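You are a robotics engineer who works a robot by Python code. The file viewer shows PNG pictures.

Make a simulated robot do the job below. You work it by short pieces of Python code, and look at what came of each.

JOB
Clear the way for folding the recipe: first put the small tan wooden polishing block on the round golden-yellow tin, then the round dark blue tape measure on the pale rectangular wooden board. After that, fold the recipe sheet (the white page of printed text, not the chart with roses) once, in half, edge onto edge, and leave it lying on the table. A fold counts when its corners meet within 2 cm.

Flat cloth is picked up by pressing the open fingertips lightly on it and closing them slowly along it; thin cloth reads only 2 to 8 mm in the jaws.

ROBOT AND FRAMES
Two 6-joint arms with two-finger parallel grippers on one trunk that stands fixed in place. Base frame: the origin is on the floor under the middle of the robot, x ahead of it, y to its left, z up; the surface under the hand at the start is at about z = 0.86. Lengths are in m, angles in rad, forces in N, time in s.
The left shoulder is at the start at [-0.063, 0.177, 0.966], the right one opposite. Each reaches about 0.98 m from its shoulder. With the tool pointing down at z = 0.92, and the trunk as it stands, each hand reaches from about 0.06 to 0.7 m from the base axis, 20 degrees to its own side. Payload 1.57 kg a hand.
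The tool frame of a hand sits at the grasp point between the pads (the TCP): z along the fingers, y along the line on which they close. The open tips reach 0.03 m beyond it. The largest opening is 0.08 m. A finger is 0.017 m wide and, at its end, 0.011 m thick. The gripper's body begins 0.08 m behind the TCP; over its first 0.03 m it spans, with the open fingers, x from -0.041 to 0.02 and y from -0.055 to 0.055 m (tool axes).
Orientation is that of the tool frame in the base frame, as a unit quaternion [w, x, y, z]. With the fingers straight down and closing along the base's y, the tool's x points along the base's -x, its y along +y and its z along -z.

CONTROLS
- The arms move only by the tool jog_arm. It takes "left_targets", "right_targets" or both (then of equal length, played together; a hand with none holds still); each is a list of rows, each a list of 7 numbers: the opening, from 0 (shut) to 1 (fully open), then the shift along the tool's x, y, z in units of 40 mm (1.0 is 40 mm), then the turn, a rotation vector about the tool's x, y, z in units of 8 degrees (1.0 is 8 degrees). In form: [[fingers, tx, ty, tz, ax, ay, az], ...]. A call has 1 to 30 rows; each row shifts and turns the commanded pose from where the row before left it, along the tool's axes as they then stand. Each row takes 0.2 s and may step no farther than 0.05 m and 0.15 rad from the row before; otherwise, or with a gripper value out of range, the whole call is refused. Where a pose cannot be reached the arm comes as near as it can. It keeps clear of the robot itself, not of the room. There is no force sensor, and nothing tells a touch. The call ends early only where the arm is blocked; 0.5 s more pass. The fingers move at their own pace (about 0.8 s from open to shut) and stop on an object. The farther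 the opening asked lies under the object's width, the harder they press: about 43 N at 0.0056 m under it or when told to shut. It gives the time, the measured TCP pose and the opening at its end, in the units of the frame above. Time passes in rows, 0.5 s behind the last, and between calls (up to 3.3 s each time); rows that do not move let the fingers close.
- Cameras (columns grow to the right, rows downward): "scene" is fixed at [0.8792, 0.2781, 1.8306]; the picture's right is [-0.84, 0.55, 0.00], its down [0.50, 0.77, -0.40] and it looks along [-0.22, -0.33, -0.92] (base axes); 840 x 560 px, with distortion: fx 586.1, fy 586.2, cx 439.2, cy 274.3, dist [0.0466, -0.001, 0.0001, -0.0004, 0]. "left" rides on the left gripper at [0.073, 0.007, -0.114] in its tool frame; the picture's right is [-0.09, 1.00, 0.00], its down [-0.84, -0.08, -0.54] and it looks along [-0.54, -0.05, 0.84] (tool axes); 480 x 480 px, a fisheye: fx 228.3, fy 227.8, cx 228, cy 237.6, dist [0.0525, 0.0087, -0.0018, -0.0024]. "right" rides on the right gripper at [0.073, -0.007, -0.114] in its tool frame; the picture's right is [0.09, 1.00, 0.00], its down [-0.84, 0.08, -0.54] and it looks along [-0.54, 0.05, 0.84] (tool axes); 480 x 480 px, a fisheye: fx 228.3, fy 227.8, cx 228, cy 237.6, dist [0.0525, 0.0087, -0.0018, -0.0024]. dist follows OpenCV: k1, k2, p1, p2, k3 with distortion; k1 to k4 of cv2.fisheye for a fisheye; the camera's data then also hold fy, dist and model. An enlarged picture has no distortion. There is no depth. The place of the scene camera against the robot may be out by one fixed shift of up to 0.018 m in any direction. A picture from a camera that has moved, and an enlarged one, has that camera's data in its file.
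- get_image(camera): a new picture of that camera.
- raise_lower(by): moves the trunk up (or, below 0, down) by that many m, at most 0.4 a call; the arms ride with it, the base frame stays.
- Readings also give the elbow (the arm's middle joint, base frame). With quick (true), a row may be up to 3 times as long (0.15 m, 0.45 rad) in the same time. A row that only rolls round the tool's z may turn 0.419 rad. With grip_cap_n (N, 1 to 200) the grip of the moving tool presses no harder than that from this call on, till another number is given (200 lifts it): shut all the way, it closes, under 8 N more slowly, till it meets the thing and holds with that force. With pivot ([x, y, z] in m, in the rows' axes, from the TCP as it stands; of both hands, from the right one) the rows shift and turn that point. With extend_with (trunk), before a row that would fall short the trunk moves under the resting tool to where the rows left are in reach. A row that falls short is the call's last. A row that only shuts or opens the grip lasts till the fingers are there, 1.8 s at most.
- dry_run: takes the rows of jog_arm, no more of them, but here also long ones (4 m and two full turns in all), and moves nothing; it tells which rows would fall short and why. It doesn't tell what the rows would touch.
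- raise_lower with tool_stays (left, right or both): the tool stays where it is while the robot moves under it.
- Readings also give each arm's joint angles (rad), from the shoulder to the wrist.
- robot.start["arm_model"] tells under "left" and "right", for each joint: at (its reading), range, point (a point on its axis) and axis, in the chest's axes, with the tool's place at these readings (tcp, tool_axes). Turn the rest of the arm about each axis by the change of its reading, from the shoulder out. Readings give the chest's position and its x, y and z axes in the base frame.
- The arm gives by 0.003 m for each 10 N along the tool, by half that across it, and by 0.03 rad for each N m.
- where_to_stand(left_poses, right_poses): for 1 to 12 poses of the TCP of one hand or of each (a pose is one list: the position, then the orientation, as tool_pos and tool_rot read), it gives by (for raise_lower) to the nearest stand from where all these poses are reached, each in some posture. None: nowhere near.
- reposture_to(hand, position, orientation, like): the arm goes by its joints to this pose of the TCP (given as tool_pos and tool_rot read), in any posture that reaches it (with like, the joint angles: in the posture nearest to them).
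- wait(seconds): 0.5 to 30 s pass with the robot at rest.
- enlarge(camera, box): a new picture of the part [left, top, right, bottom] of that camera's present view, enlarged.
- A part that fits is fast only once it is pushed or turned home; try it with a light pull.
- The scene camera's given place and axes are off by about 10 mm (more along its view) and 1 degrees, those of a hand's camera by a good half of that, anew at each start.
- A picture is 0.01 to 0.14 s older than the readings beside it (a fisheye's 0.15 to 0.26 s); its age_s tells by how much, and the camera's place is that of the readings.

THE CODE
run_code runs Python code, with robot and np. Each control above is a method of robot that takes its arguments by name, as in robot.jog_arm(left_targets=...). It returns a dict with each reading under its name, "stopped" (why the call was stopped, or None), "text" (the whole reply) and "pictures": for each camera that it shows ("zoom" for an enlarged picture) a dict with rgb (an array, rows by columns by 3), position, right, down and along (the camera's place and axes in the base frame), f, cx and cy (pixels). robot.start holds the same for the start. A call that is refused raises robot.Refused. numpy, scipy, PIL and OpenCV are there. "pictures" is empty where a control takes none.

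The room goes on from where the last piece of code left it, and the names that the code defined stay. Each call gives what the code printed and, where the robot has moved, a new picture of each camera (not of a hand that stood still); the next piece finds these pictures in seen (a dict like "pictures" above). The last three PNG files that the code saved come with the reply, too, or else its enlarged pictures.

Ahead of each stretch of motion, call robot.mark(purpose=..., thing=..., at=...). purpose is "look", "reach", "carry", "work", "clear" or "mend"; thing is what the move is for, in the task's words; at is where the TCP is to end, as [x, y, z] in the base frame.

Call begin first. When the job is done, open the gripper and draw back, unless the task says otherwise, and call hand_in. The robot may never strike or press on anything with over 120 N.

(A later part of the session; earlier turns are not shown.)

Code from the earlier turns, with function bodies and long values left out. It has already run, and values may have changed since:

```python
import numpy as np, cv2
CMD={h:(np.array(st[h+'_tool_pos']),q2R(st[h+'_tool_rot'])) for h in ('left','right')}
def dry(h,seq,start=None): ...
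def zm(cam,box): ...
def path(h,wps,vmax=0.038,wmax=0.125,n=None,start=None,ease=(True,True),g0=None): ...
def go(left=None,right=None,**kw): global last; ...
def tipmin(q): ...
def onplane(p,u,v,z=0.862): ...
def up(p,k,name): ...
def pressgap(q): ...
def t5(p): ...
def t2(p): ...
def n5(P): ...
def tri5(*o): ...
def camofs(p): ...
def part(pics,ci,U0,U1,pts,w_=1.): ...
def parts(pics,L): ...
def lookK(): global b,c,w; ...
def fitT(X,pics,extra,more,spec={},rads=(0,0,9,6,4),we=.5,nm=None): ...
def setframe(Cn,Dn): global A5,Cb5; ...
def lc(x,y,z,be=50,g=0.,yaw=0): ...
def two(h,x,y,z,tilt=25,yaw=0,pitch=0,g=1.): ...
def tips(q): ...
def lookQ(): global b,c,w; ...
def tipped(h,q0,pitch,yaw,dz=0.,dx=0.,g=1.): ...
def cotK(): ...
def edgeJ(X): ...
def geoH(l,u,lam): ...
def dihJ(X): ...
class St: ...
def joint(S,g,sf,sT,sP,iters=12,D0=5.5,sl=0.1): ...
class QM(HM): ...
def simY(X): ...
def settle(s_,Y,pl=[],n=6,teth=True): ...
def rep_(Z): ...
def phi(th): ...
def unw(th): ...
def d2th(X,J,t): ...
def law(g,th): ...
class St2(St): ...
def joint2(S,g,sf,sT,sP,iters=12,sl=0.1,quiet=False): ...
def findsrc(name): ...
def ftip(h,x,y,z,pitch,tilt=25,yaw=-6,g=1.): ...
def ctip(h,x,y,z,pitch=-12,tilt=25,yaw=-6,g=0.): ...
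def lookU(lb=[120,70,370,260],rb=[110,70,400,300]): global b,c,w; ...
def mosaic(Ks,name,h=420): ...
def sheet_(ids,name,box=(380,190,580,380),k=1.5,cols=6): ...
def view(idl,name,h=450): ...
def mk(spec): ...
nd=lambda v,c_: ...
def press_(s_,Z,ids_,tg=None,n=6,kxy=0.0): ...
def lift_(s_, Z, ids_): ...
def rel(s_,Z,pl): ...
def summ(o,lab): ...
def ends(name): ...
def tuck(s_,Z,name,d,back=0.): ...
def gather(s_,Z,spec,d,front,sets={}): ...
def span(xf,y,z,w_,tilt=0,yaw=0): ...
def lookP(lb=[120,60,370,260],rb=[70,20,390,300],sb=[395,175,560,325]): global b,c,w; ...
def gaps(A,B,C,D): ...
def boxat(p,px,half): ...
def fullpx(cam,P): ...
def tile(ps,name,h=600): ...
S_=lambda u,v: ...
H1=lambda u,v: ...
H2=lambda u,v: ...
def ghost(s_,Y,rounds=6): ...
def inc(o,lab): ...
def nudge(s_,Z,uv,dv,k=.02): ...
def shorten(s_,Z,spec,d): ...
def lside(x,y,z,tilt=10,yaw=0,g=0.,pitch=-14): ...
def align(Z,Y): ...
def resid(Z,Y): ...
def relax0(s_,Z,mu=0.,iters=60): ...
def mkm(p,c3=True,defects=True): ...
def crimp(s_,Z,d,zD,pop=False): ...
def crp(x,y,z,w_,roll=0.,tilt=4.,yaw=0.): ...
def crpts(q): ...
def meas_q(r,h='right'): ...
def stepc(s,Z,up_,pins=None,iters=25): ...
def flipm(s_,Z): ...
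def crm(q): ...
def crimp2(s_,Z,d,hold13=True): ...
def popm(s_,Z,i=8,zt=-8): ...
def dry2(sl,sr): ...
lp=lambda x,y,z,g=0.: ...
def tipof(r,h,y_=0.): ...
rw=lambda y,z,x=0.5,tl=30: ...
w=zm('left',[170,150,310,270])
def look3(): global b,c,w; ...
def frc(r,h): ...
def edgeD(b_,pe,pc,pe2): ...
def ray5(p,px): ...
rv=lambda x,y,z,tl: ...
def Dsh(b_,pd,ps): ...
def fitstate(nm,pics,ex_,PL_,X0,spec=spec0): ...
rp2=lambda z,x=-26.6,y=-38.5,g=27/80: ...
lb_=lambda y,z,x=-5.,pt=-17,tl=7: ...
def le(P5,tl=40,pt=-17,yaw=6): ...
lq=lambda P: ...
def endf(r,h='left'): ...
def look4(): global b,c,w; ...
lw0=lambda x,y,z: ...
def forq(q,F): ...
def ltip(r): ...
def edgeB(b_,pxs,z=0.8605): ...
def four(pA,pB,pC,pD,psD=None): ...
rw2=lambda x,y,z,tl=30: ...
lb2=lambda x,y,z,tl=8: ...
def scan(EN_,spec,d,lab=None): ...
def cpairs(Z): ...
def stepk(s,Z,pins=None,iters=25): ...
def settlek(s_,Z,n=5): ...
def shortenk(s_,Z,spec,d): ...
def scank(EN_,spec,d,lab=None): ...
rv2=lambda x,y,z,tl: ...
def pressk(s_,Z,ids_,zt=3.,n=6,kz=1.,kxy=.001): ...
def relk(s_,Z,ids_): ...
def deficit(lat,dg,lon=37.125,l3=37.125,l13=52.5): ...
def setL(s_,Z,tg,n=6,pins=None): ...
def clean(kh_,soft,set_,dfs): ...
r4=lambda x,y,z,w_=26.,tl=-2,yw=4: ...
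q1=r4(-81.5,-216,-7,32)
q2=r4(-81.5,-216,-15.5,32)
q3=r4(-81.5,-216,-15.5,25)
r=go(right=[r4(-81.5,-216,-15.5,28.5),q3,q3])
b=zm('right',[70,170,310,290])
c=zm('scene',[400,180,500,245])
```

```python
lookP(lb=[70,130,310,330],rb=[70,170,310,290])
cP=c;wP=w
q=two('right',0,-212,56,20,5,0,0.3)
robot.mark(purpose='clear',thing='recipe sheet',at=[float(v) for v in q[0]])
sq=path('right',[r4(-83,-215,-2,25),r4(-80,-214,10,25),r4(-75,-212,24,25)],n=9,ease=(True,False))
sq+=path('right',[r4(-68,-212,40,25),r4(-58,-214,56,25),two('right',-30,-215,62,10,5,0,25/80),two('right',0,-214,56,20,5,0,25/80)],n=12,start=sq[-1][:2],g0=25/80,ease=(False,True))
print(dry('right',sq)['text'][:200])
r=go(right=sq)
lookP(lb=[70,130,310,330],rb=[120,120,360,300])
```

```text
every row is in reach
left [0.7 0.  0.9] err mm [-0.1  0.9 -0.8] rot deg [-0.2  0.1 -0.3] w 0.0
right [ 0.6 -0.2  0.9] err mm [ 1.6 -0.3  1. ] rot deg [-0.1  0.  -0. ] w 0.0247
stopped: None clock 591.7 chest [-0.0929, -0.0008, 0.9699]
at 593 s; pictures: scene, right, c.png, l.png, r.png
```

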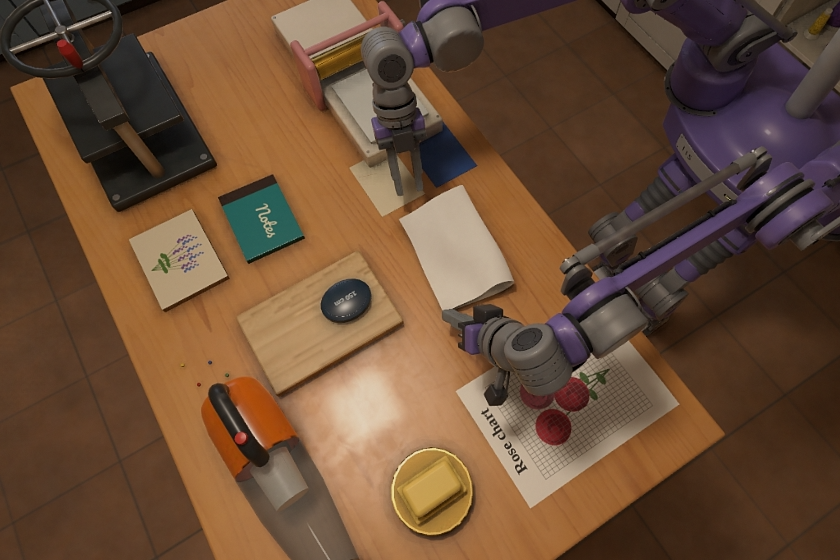

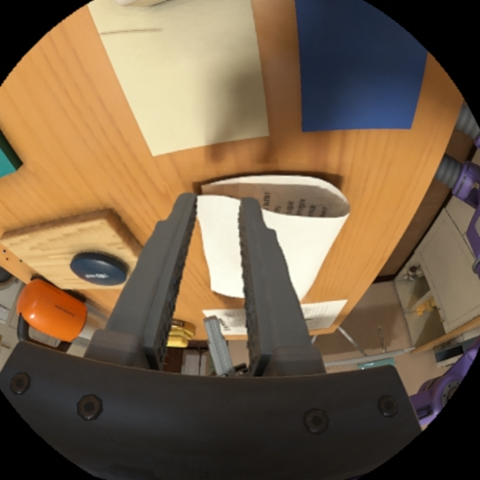

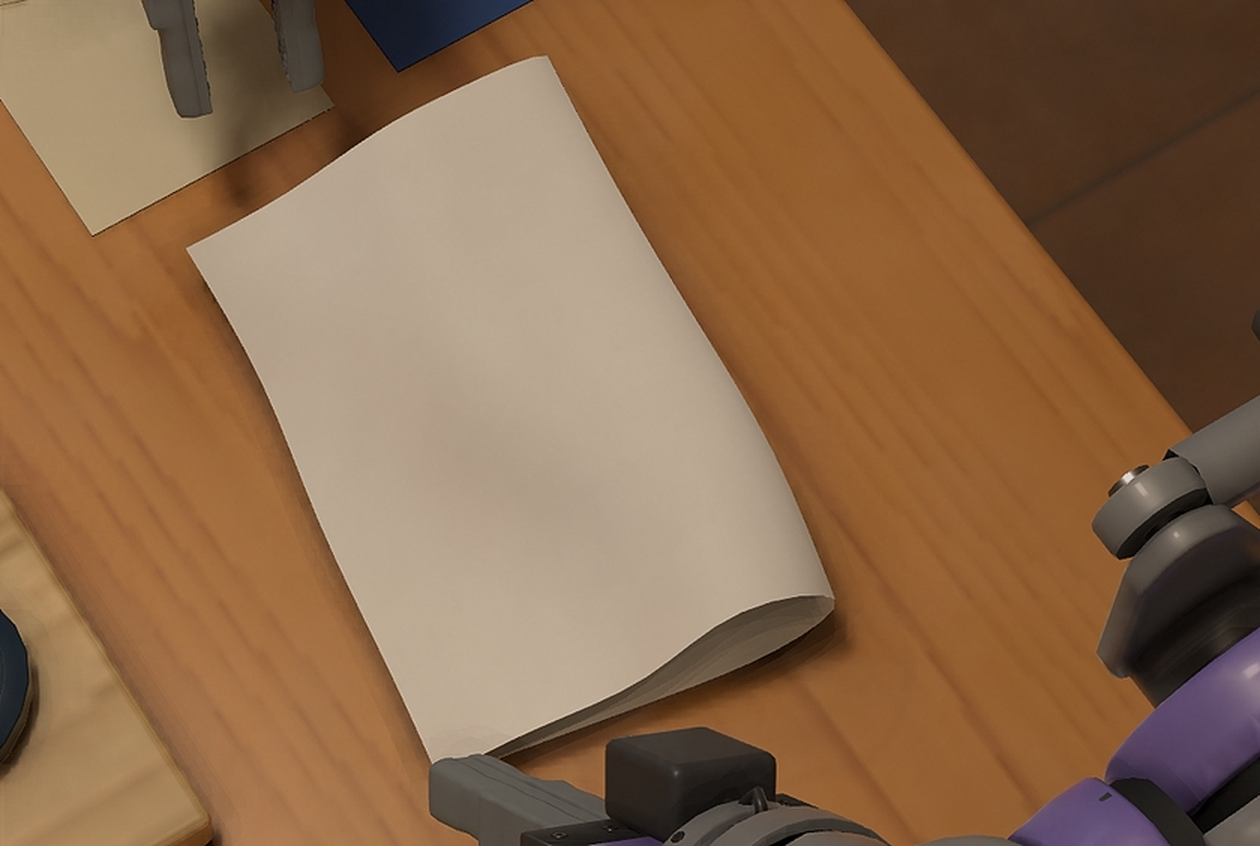

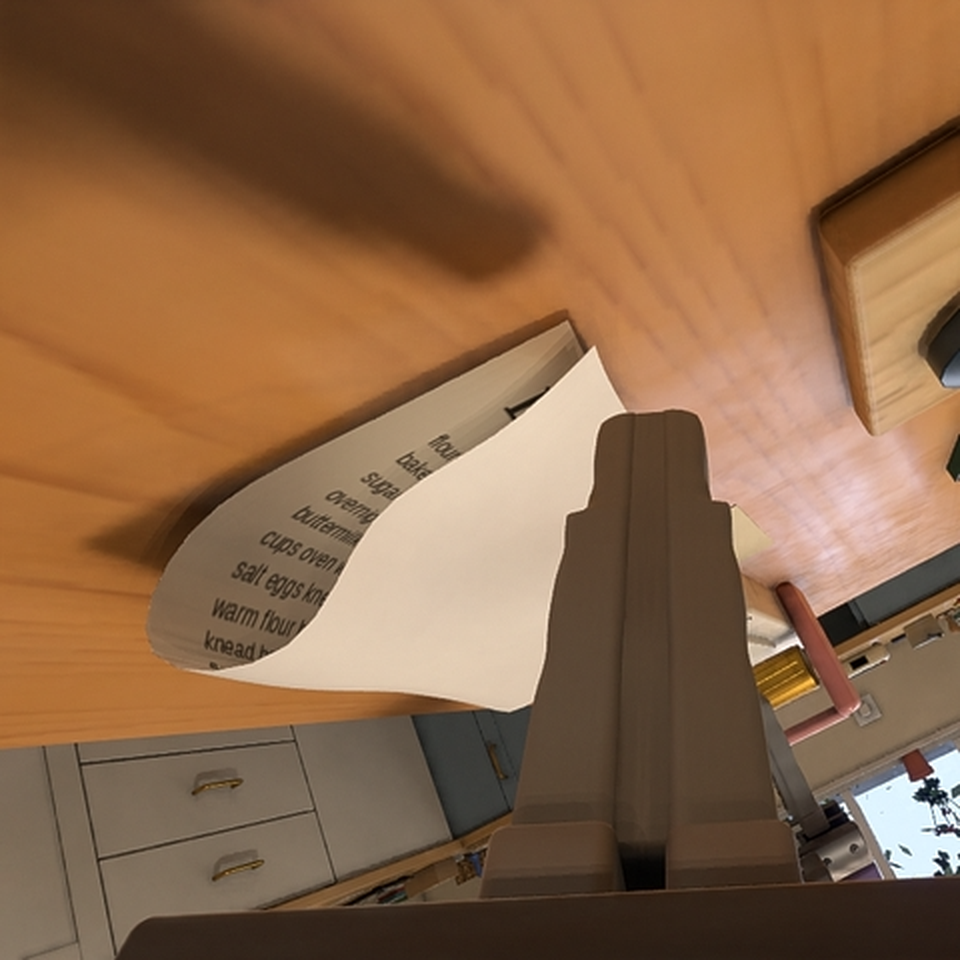

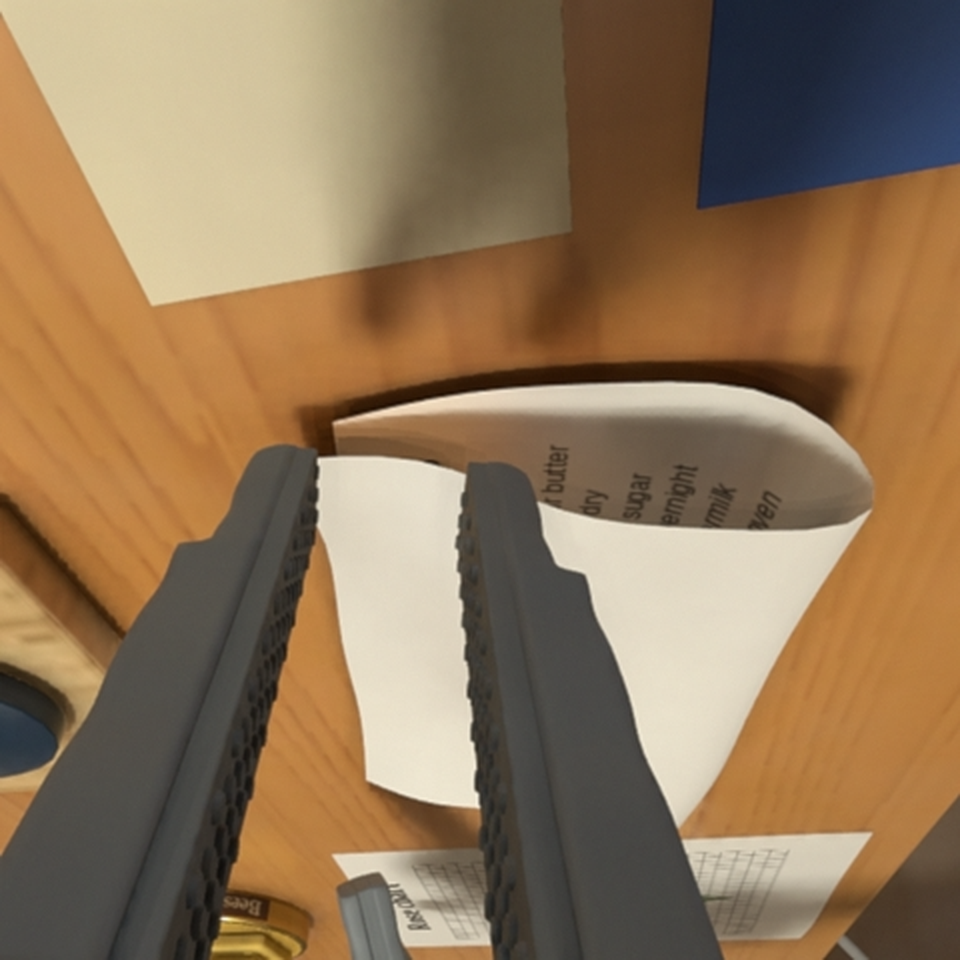

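```python
A_=tri5((c,*t5((187,248))),(b,*t2((299,459))));print('A',A_)
D_=Dsh(b,(334,423),(300,408));print('D',D_)
print('B (left,right)',tri5((w,*t2((595,346))),(b,*t2((367,781)))))
print('C',n5(onplane(w,*t2((568,321)),0.8605)),n5(onplane(w,*t2((568,321)),0.863)))
print('B shadow?',[n5(onplane(w,*t2((595,346)),z)) for z in (0.866,0.871,0.876)])
w2=zm('left',[190,165,250,215]);up(w2,2,'l.png')
b2=zm('right',[180,165,250,215]);up(b2,2,'r.png')
```

```text
A (array([  23.6, -173.7,   19.8]), array([2.8, 2.8]))
D (array([  14. , -169.4,    0. ]), array([-9. ,  2.8]))
B (left,right) (array([-17.8,  18.8,  11.4]), array([0.2, 0.2]))
C [-20.6  15.5  -0.5] [-21.3  19.1   2. ]
B shadow? [array([-15.8,   8.7,   5. ]), array([-17.5,  16.6,  10. ]), array([-19.2,  24.5,  15. ])]
at 593 s; pictures: l.png, r.png
```

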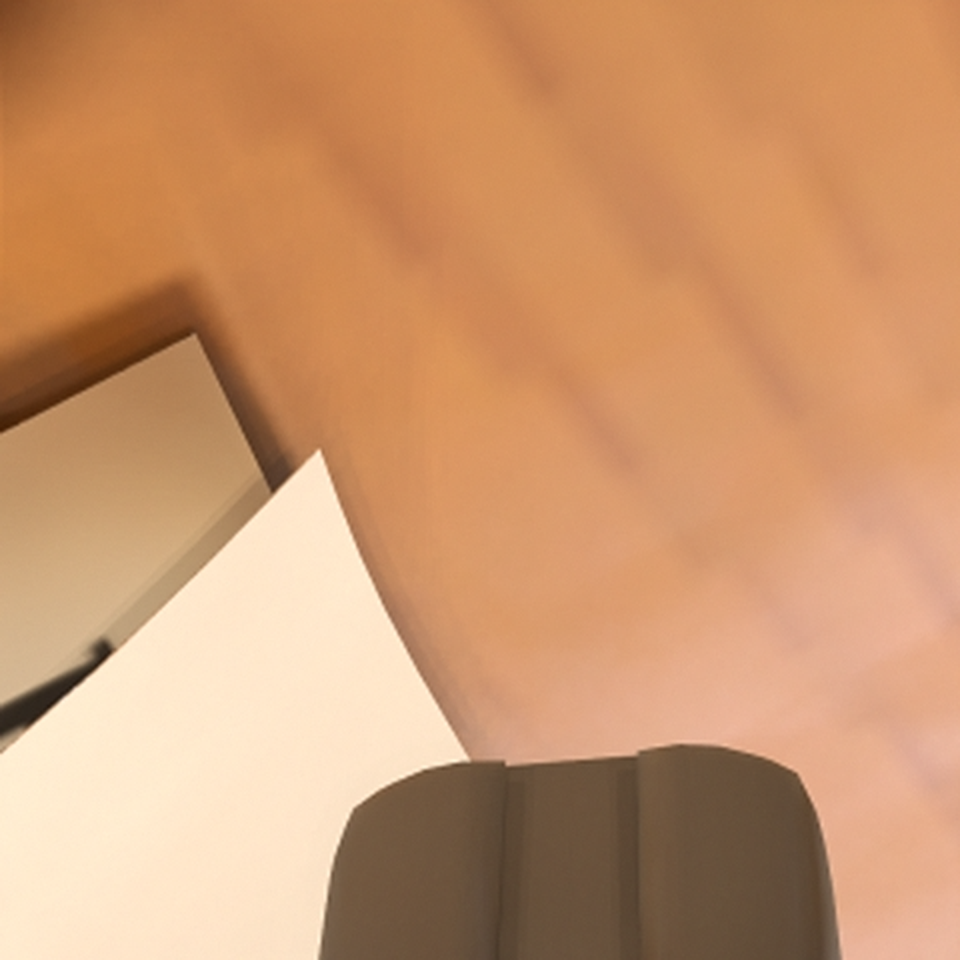

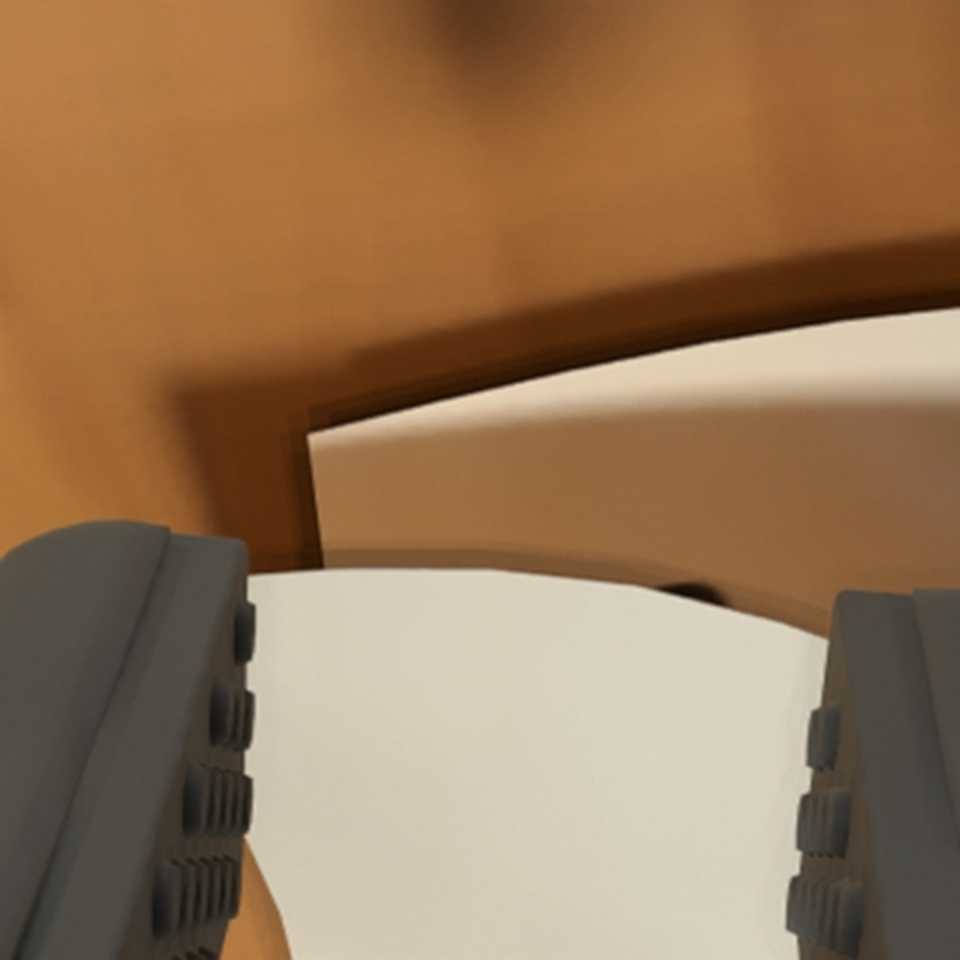

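```python
D_=Dsh(b2,(308,433),(350,356));print('D',D_)
sh=n5(onplane(b2,*t2((163,384)),0.8605));print('A shadow',sh)
a=n5(onplane(c,*t5((187,248)),0.861));d=(n5(onplane(c,*t5((187,248)),0.871))-a)/10
for z in (10,14,18,22):
    P=a+z*d;print(P,P+np.array([-.19,.15,-1])*(z+.5))
for px in ((120,585),(80,590),(40,595)): print(px,tri5((c,*t5((187,248))),(b2,*t2(px))))
A_=tri5((c,*t5((187,248))),(b2,*t2((80,590))))[0]
gaps(A_,np.array([-17.8,18.8,11.4]),np.array([-20.7,16,0.]),D_[0])
```

```text
D (array([  14.1, -177.5,    9.4]), array([0., 0.]))
A shadow [  24.  -171.5   -0.5]
[  26.1 -179.4   10. ] [  24.1 -177.8   -0.5]
[  26.3 -177.2   14. ] [  23.5 -175.    -0.5]
[  26.4 -174.9   18. ] [  22.9 -172.2   -0.5]
[  26.5 -172.7   22. ] [  22.2 -169.3   -0.5]
(120, 585) (array([  25.2, -173.3,   20.8]), array([1.2, 1.2]))
(80, 590) (array([  26.4, -173. ,   21.5]), array([0.1, 0.1]))
(40, 595) (array([  27.5, -172.7,   22.2]), array([1.1, 1.1]))
B-C [ 3.3  2.2 11.4] 12.1 | A-D [12.9  2.3 12.1] 17.8
at 593 s; pictures: none, as the robot has not moved
```

```python
bZ5=b2;cZ5=c;wZ5=w2;bZ5w=b
qr=two('right',6,-240,66,27,5,0,1.0)
ql=le((-22,68,72),38,-22);ql=(ql[0],ql[1],0.8)
sr=path('right',[qr],n=7);sl=path('left',[ql],n=7)
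print(dry2(sl,sr) if False else '',dry('right',sr)['text'][:100],dry('left',sl)['text'][:100],pressgap(qr),tipmin(ql[0],ql[1],0.8) if False else '')
robot.mark(purpose='clear',thing='recipe sheet',at=[float(v) for v in qr[0]])
r=go(left=sl,right=sr)
lookP(lb=[130,140,310,290],rb=[150,150,340,290])
```

```text
every row is in reach left hand would fall short: row 6 (row 6: the arm is stretched; short by 0.006 m and 0.0 rad; the la 0.11978982691371576 
left [0.7 0.1 0.9] err mm [-1.4 -6.5 -9.6] rot deg [-0.1  0.3 -0.5] w 0.0605
right [ 0.6 -0.3  1. ] err mm [ 4.   1.3 -3.7] rot deg [-0.   0.3  0.1] w 0.0773
stopped: None clock 595.2 chest [-0.0904, -0.0007, 0.9741]
at 595 s; pictures: scene, right, left, c.png, l.png, r.png
```

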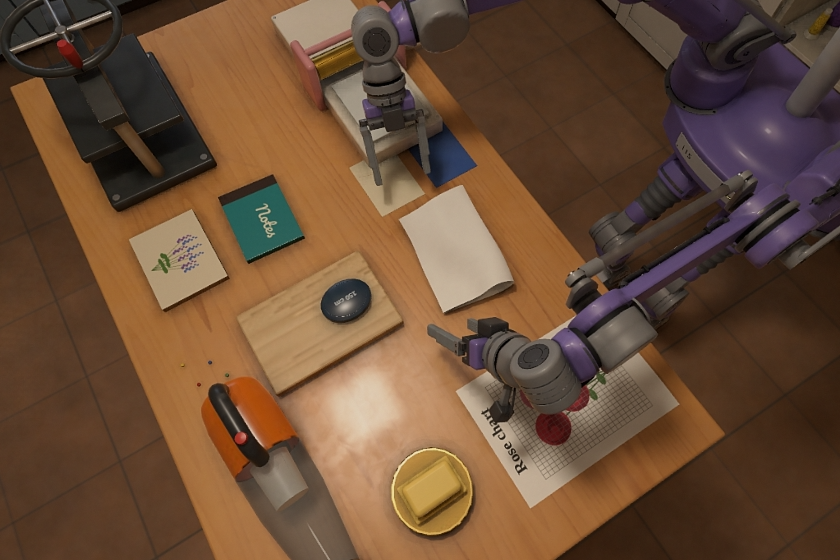

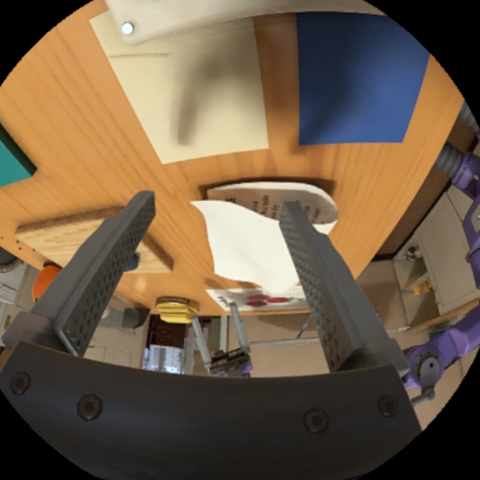

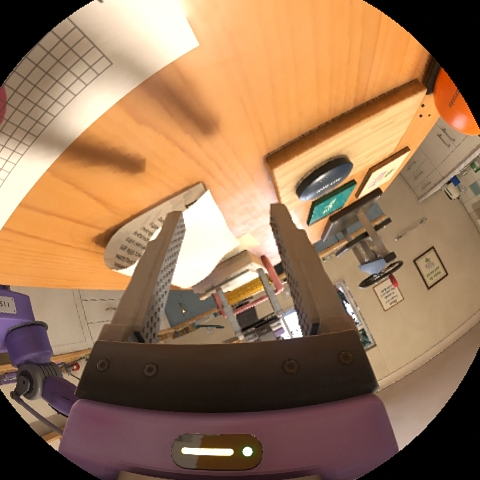

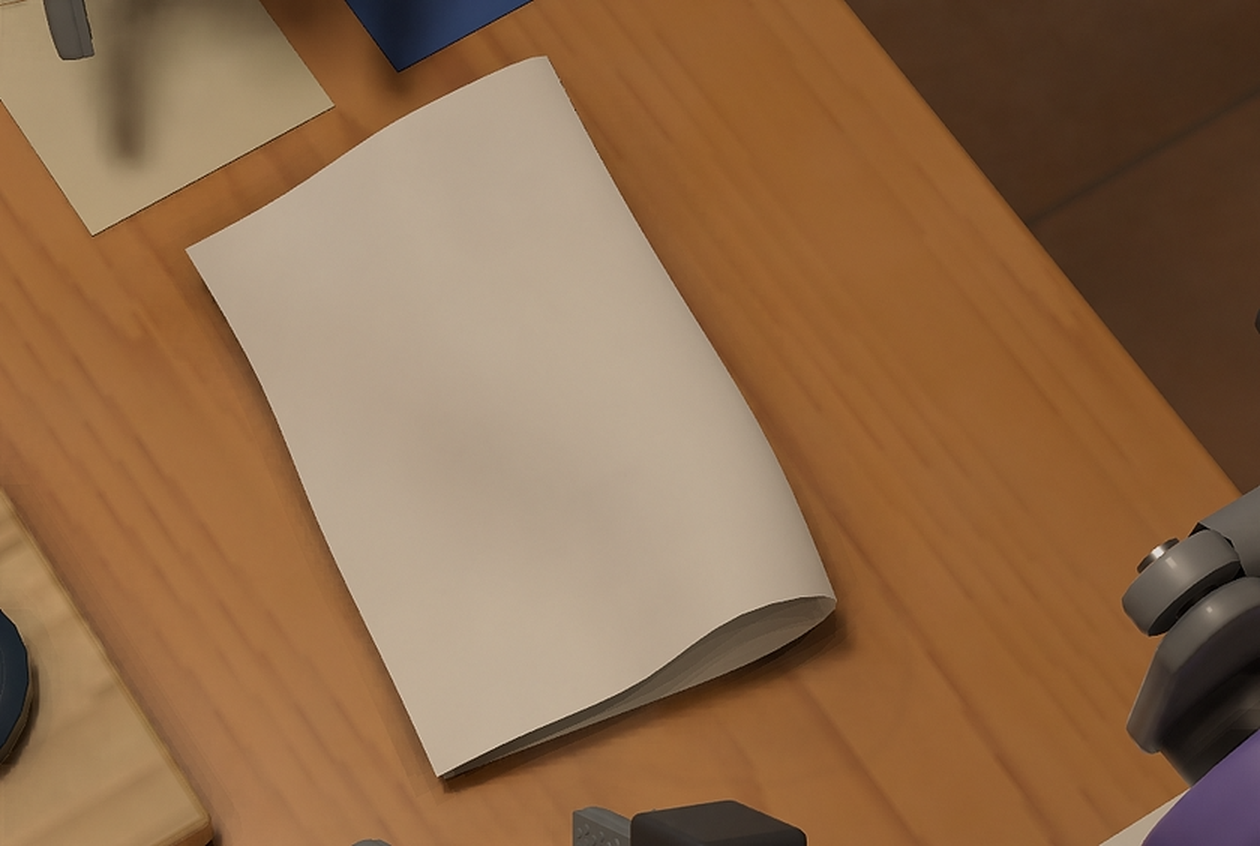

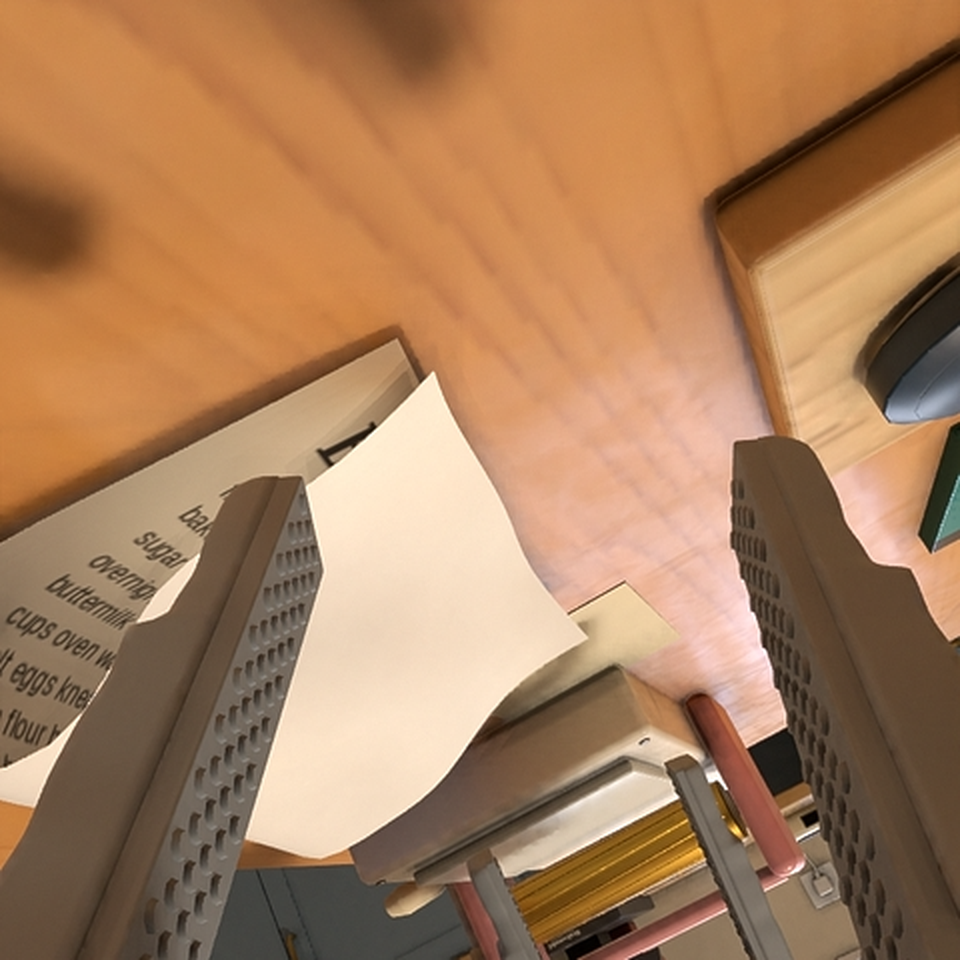

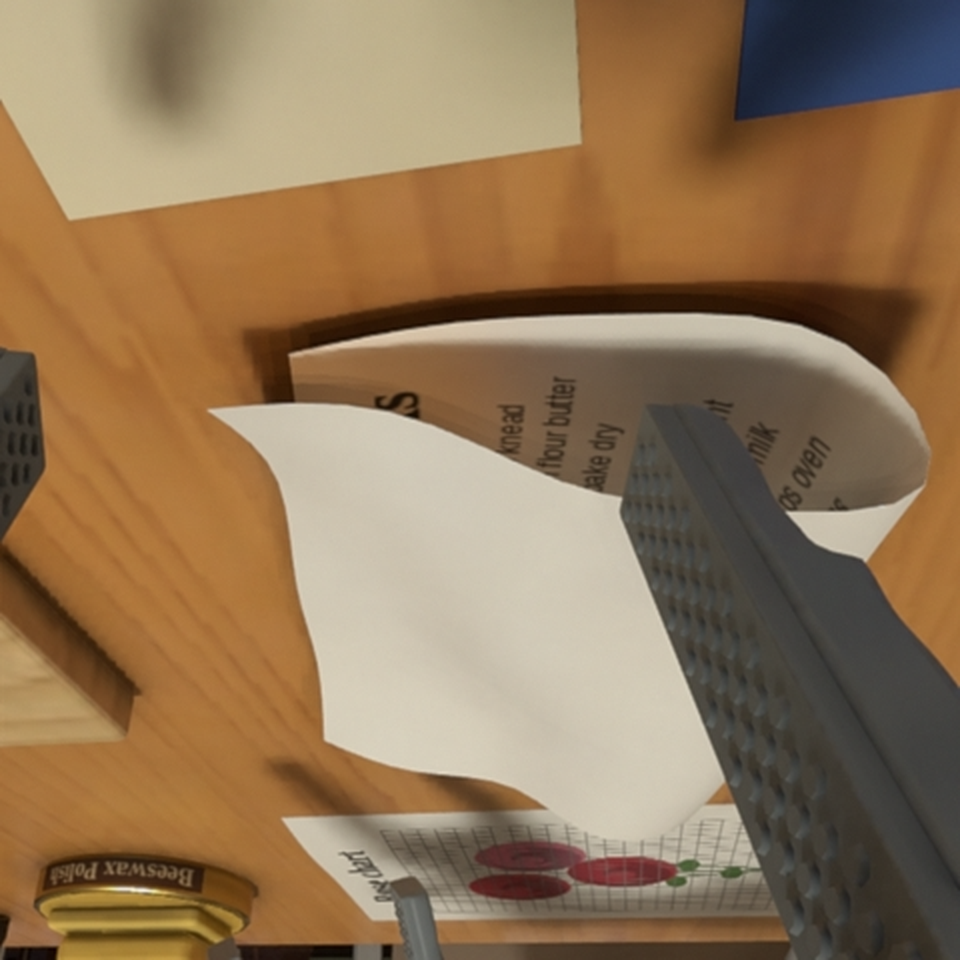

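```python
print(r['text'][:900])
b3=zm('right',[180,172,228,220]);up(b3,2,'r.png')
w3=zm('left',[185,168,233,216]);up(w3,2,'l.png')
c3=zm('scene',[432,298,468,322]);up(c3,1.5,'c.png')
A1=tri5((c,*t5((185,249))),(b,*t2((208,409))));print('A sc+r',A1)
print('A l+r',tri5((w,*t2((588,639))),(b,*t2((208,409)))))
print('B sc+l',tri5((c,*t5((438,776))),(w,*t2((434,372)))),'B l+r',tri5((w,*t2((434,372))),(b,*t2((325,740)))))
print('D r+r',tri5((bZ5,*t2((308,433))),(b,*t2((289,353)))))
```

```text
clock: 595.2
left_tool_pos: [0.7036, 0.0538, 0.9453]
left_tool_rot: [0.336, 0.776, 0.513, -0.148]
left_width: 0.0605
left_joint angles: [0.037, 1.138, 0.0, 1.218, 0.77, 1.365, -2.157]
left_elbow: [0.2707, 0.1861, 1.064]
left hand out of reach, approached as far as the arm can: row 6 (row 6: the arm is stretched; short by 0.005 m and 0.0 rad)
right_tool_pos: [0.6264, -0.2618, 0.9539]
right_tool_rot: [0.184, -0.585, 0.777, 0.142]
right_width: 0.0773
right_joint angles: [0.281, 0.745, 0.0, 1.471, 0.517, 1.442, -1.642]
right_elbow: [0.1997, -0.2404, 1.1839]
left joints allow a turn about the tool's z of: [0.349, 0.0]
right joints allow a turn about the tool's z of: [4.538, -1.222]
trunk travel left (down, up): [-0.25, 0.078]
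chest position: [-0.0904, -0.0007, 0.9741]
chest axes: [[0.9871, 0.0, -0.1601], [0.0001, 1.0, 0.0003], [0.1601, -0.0003, 0.9871]]
A sc+r (array([  28.5, -174.1,   19.2]), array([1.4, 1.4]))
A l+r (array([  30.7, -170.3,   16.3]), array([0.5, 0.5]))
B sc+l (array([-16.3,  16.1,   6.7]), array([2.8, 2.8])) B l+r (array([-15.2,  19.3,   7.7]), array([1., 1.]))
D r+r (array([  14.8, -161.3,  -10. ]), array([0.2, 0.2]))
at 595 s; pictures: r.png, l.png, c.png
```

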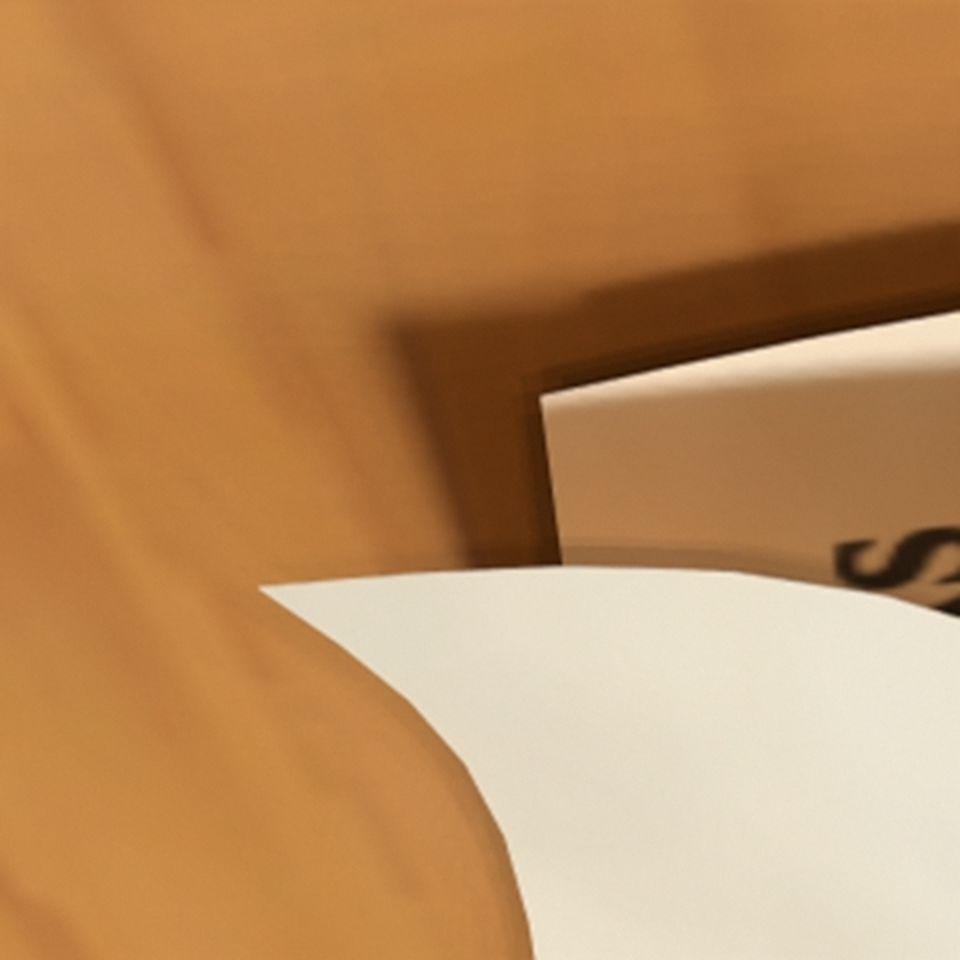

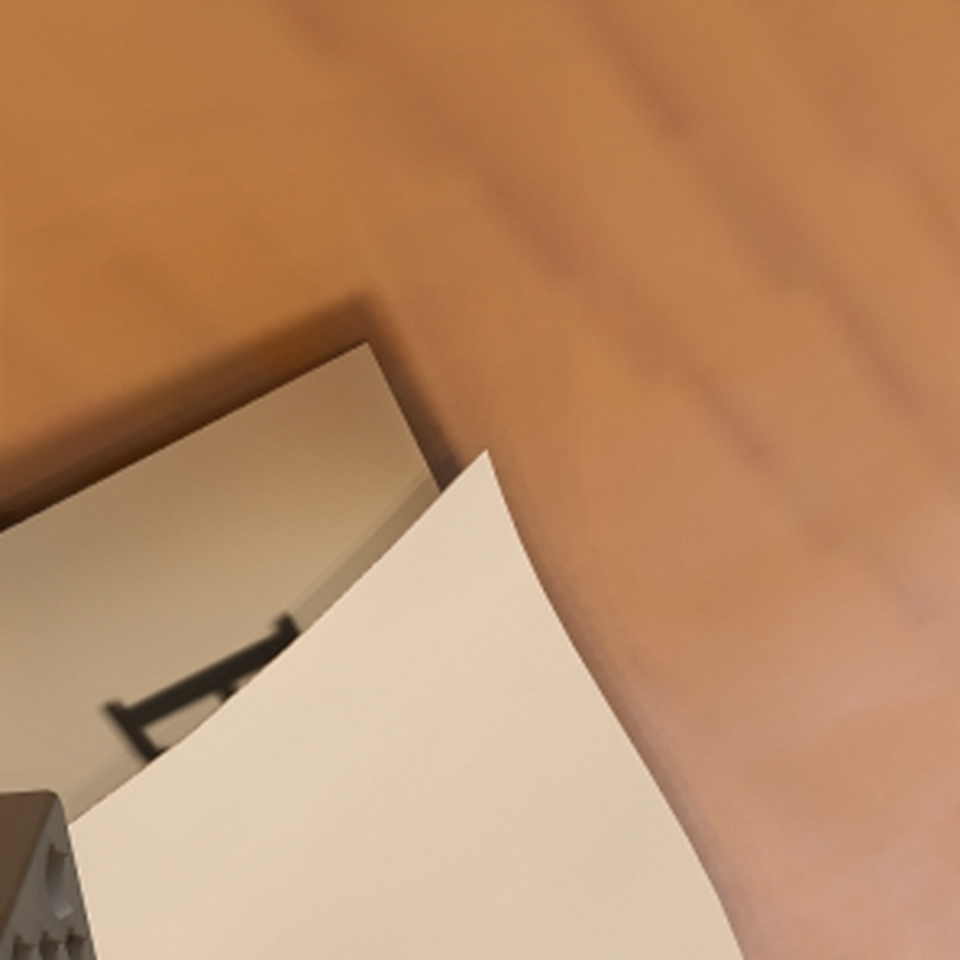

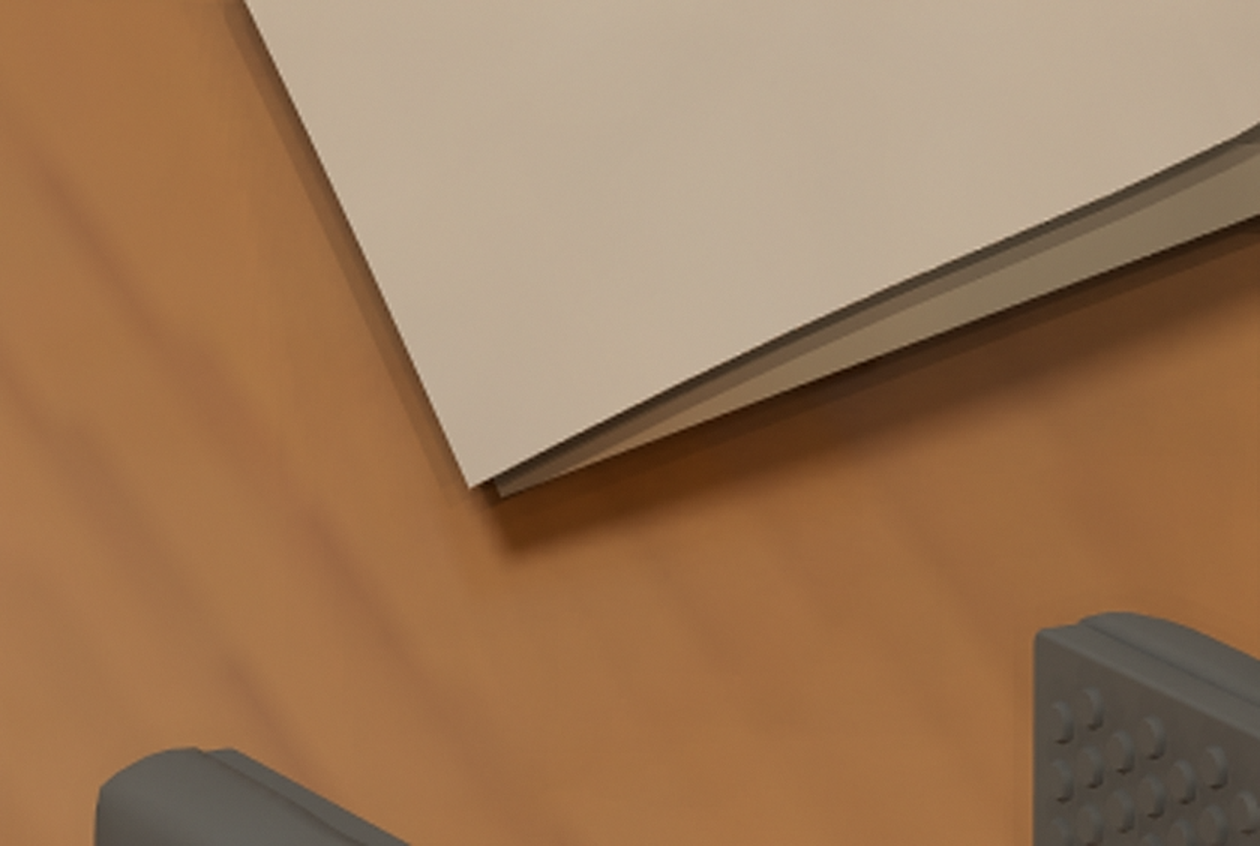

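```python
Bq=tri5((c3,*t5((470,488))),(w3,*t2((487,450))));Cq=tri5((c3,*t5((502,497))),(w3,*t2((367,342))))
print('B',Bq,'C',Cq)
As=Dsh(b3,(259,586),(378,312));Ds=Dsh(b3,(540,396),(585,292));print('A by shadow',As,'D by shadow',Ds)
At=tri5((c,*t5((185,249))),(b3,*t2((259,586))));print('A tri',At)
gaps(As[0],Bq[0],Cq[0],Ds[0]);gaps(At[0],Bq[0],Cq[0],Ds[0])
# calibration check on the yellow card corner (flat on the table)
print('card corner',tri5((c,*t5((92,236))),(b,*t2((70,220)))),tri5((c,*t5((334,106))),(b,*t2((581,144)))))
a,d=ray5(b3,(540,396))
for z in (2,4,6,8,10,12): print(z,a+z*d,np.linalg.norm(At[0]-(a+z*d)).round(1),np.linalg.norm(As[0]-(a+z*d)).round(1))
```

```text
B (array([-16.1,  16.4,   6.7]), array([2.6, 2.6])) C (array([-19.2,  13.1,  -5.9]), array([2.6, 2.6]))
A by shadow (array([  29.7, -180.1,   24.2]), array([-0.4,  0. ])) D by shadow (array([  15.6, -182. ,    9.4]), array([0.2, 0. ]))
A tri (array([  28.6, -174.1,   19.3]), array([1.5, 1.5]))
B-C [ 3.7  2.7 12.6] 13.4 | A-D [14.3 -0.7 14.8] 20.6
B-C [ 3.7  2.7 12.6] 13.4 | A-D [14.2  5.5  9.9] 18.2
card corner (array([  57. , -196.9,   -2. ]), array([1., 1.])) (array([ -30.2, -230. ,   -2. ]), array([1.9, 1.9]))
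2 [  15.4 -174.     2. ] 21.8 27.2
4 [  15.4 -176.1    4. ] 20.3 25.1
6 [  15.5 -178.3    6. ] 19.2 23.2
8 [  15.6 -180.5    8. ] 18.4 21.5
10 [  15.6 -182.7   10. ] 18.2 20.2
12 [  15.7 -184.8   12. ] 18.4 19.2
at 595 s; pictures: none, as the robot has not moved
```

```python
for h in ('left','right'):
    P,R,g=meas_q(last,h);print(h,(P-CMD[h][0])*1000)
rw=robot.wait(seconds=10)
b4=zm('right',[180,172,228,220]);up(b4,2,'r.png')
w4=zm('left',[185,168,233,216]);up(w4,2,'l.png')
c=zm('scene',[395,175,560,325]);up(c,1.5,'c.png')
for h in ('left','right'):
    P,R,g=meas_q(rw,h);print(h,(P-CMD[h][0])*1000)
```

```text
left [-1.4 -6.5 -9.6]
right [ 4.   1.3 -3.7]
left [-3.8 -5.4 -7.3]
right [ 1.7  1.8 -0.7]
at 605 s; pictures: scene, r.png, l.png, c.png
```

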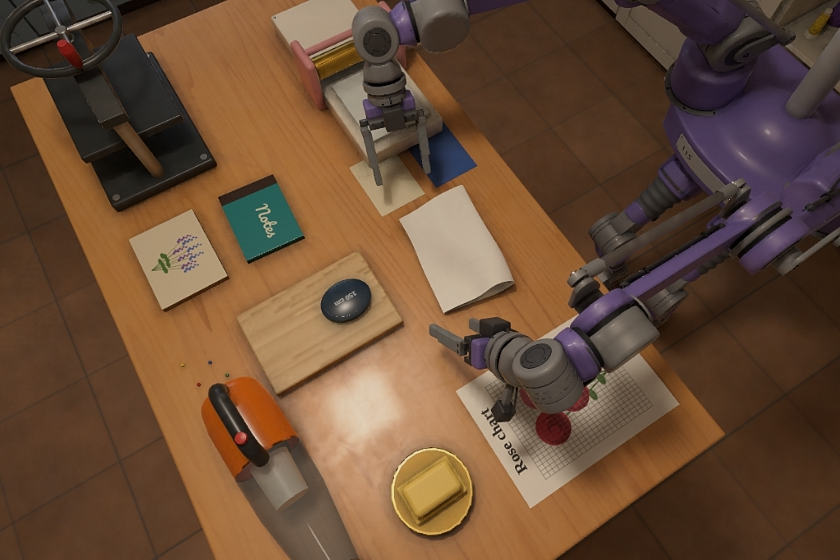

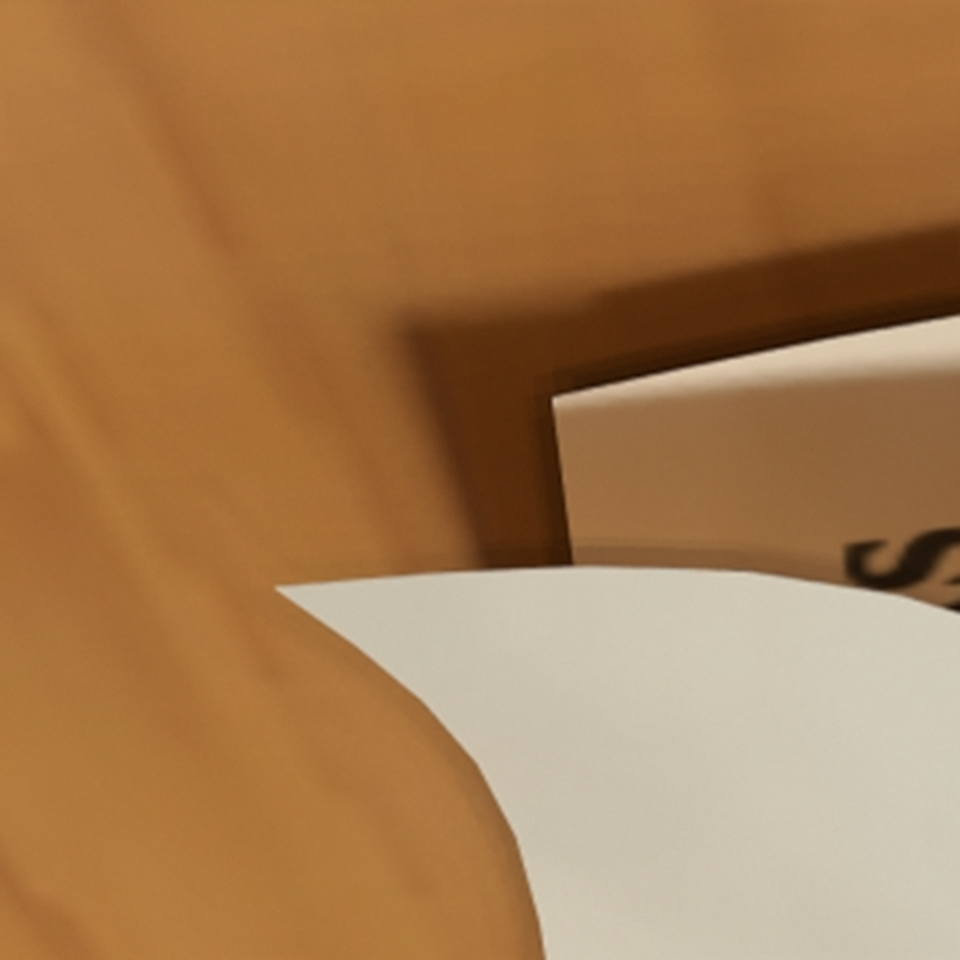

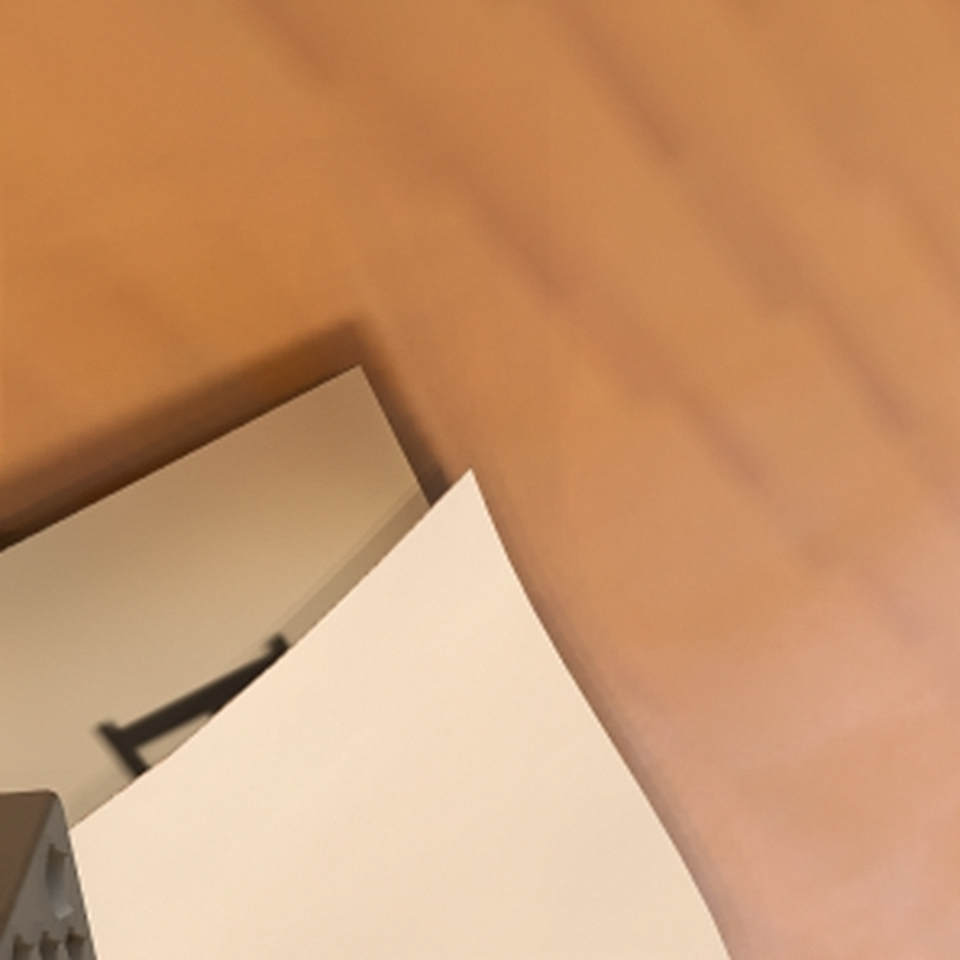

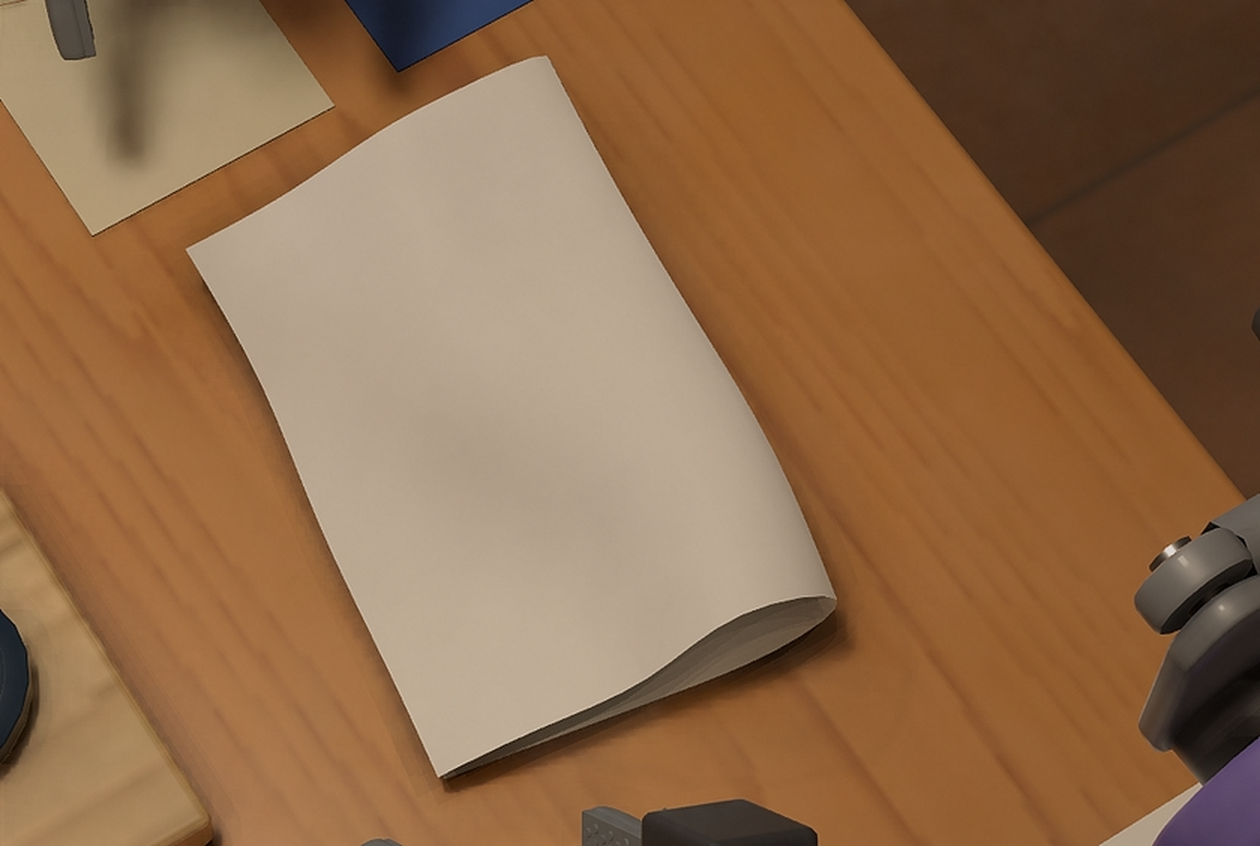

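```python
b=zm('right',[175,160,295,240]);up(b,2,'r.png');c=zm('scene',[395,180,495,246]);up(c,1.5,'c.png')
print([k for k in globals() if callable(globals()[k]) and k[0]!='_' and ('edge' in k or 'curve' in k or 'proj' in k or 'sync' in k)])
```

```text
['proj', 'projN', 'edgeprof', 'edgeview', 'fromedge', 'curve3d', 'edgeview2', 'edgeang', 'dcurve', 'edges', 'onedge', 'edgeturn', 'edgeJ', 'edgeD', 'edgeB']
at 605 s; pictures: r.png, c.png
```

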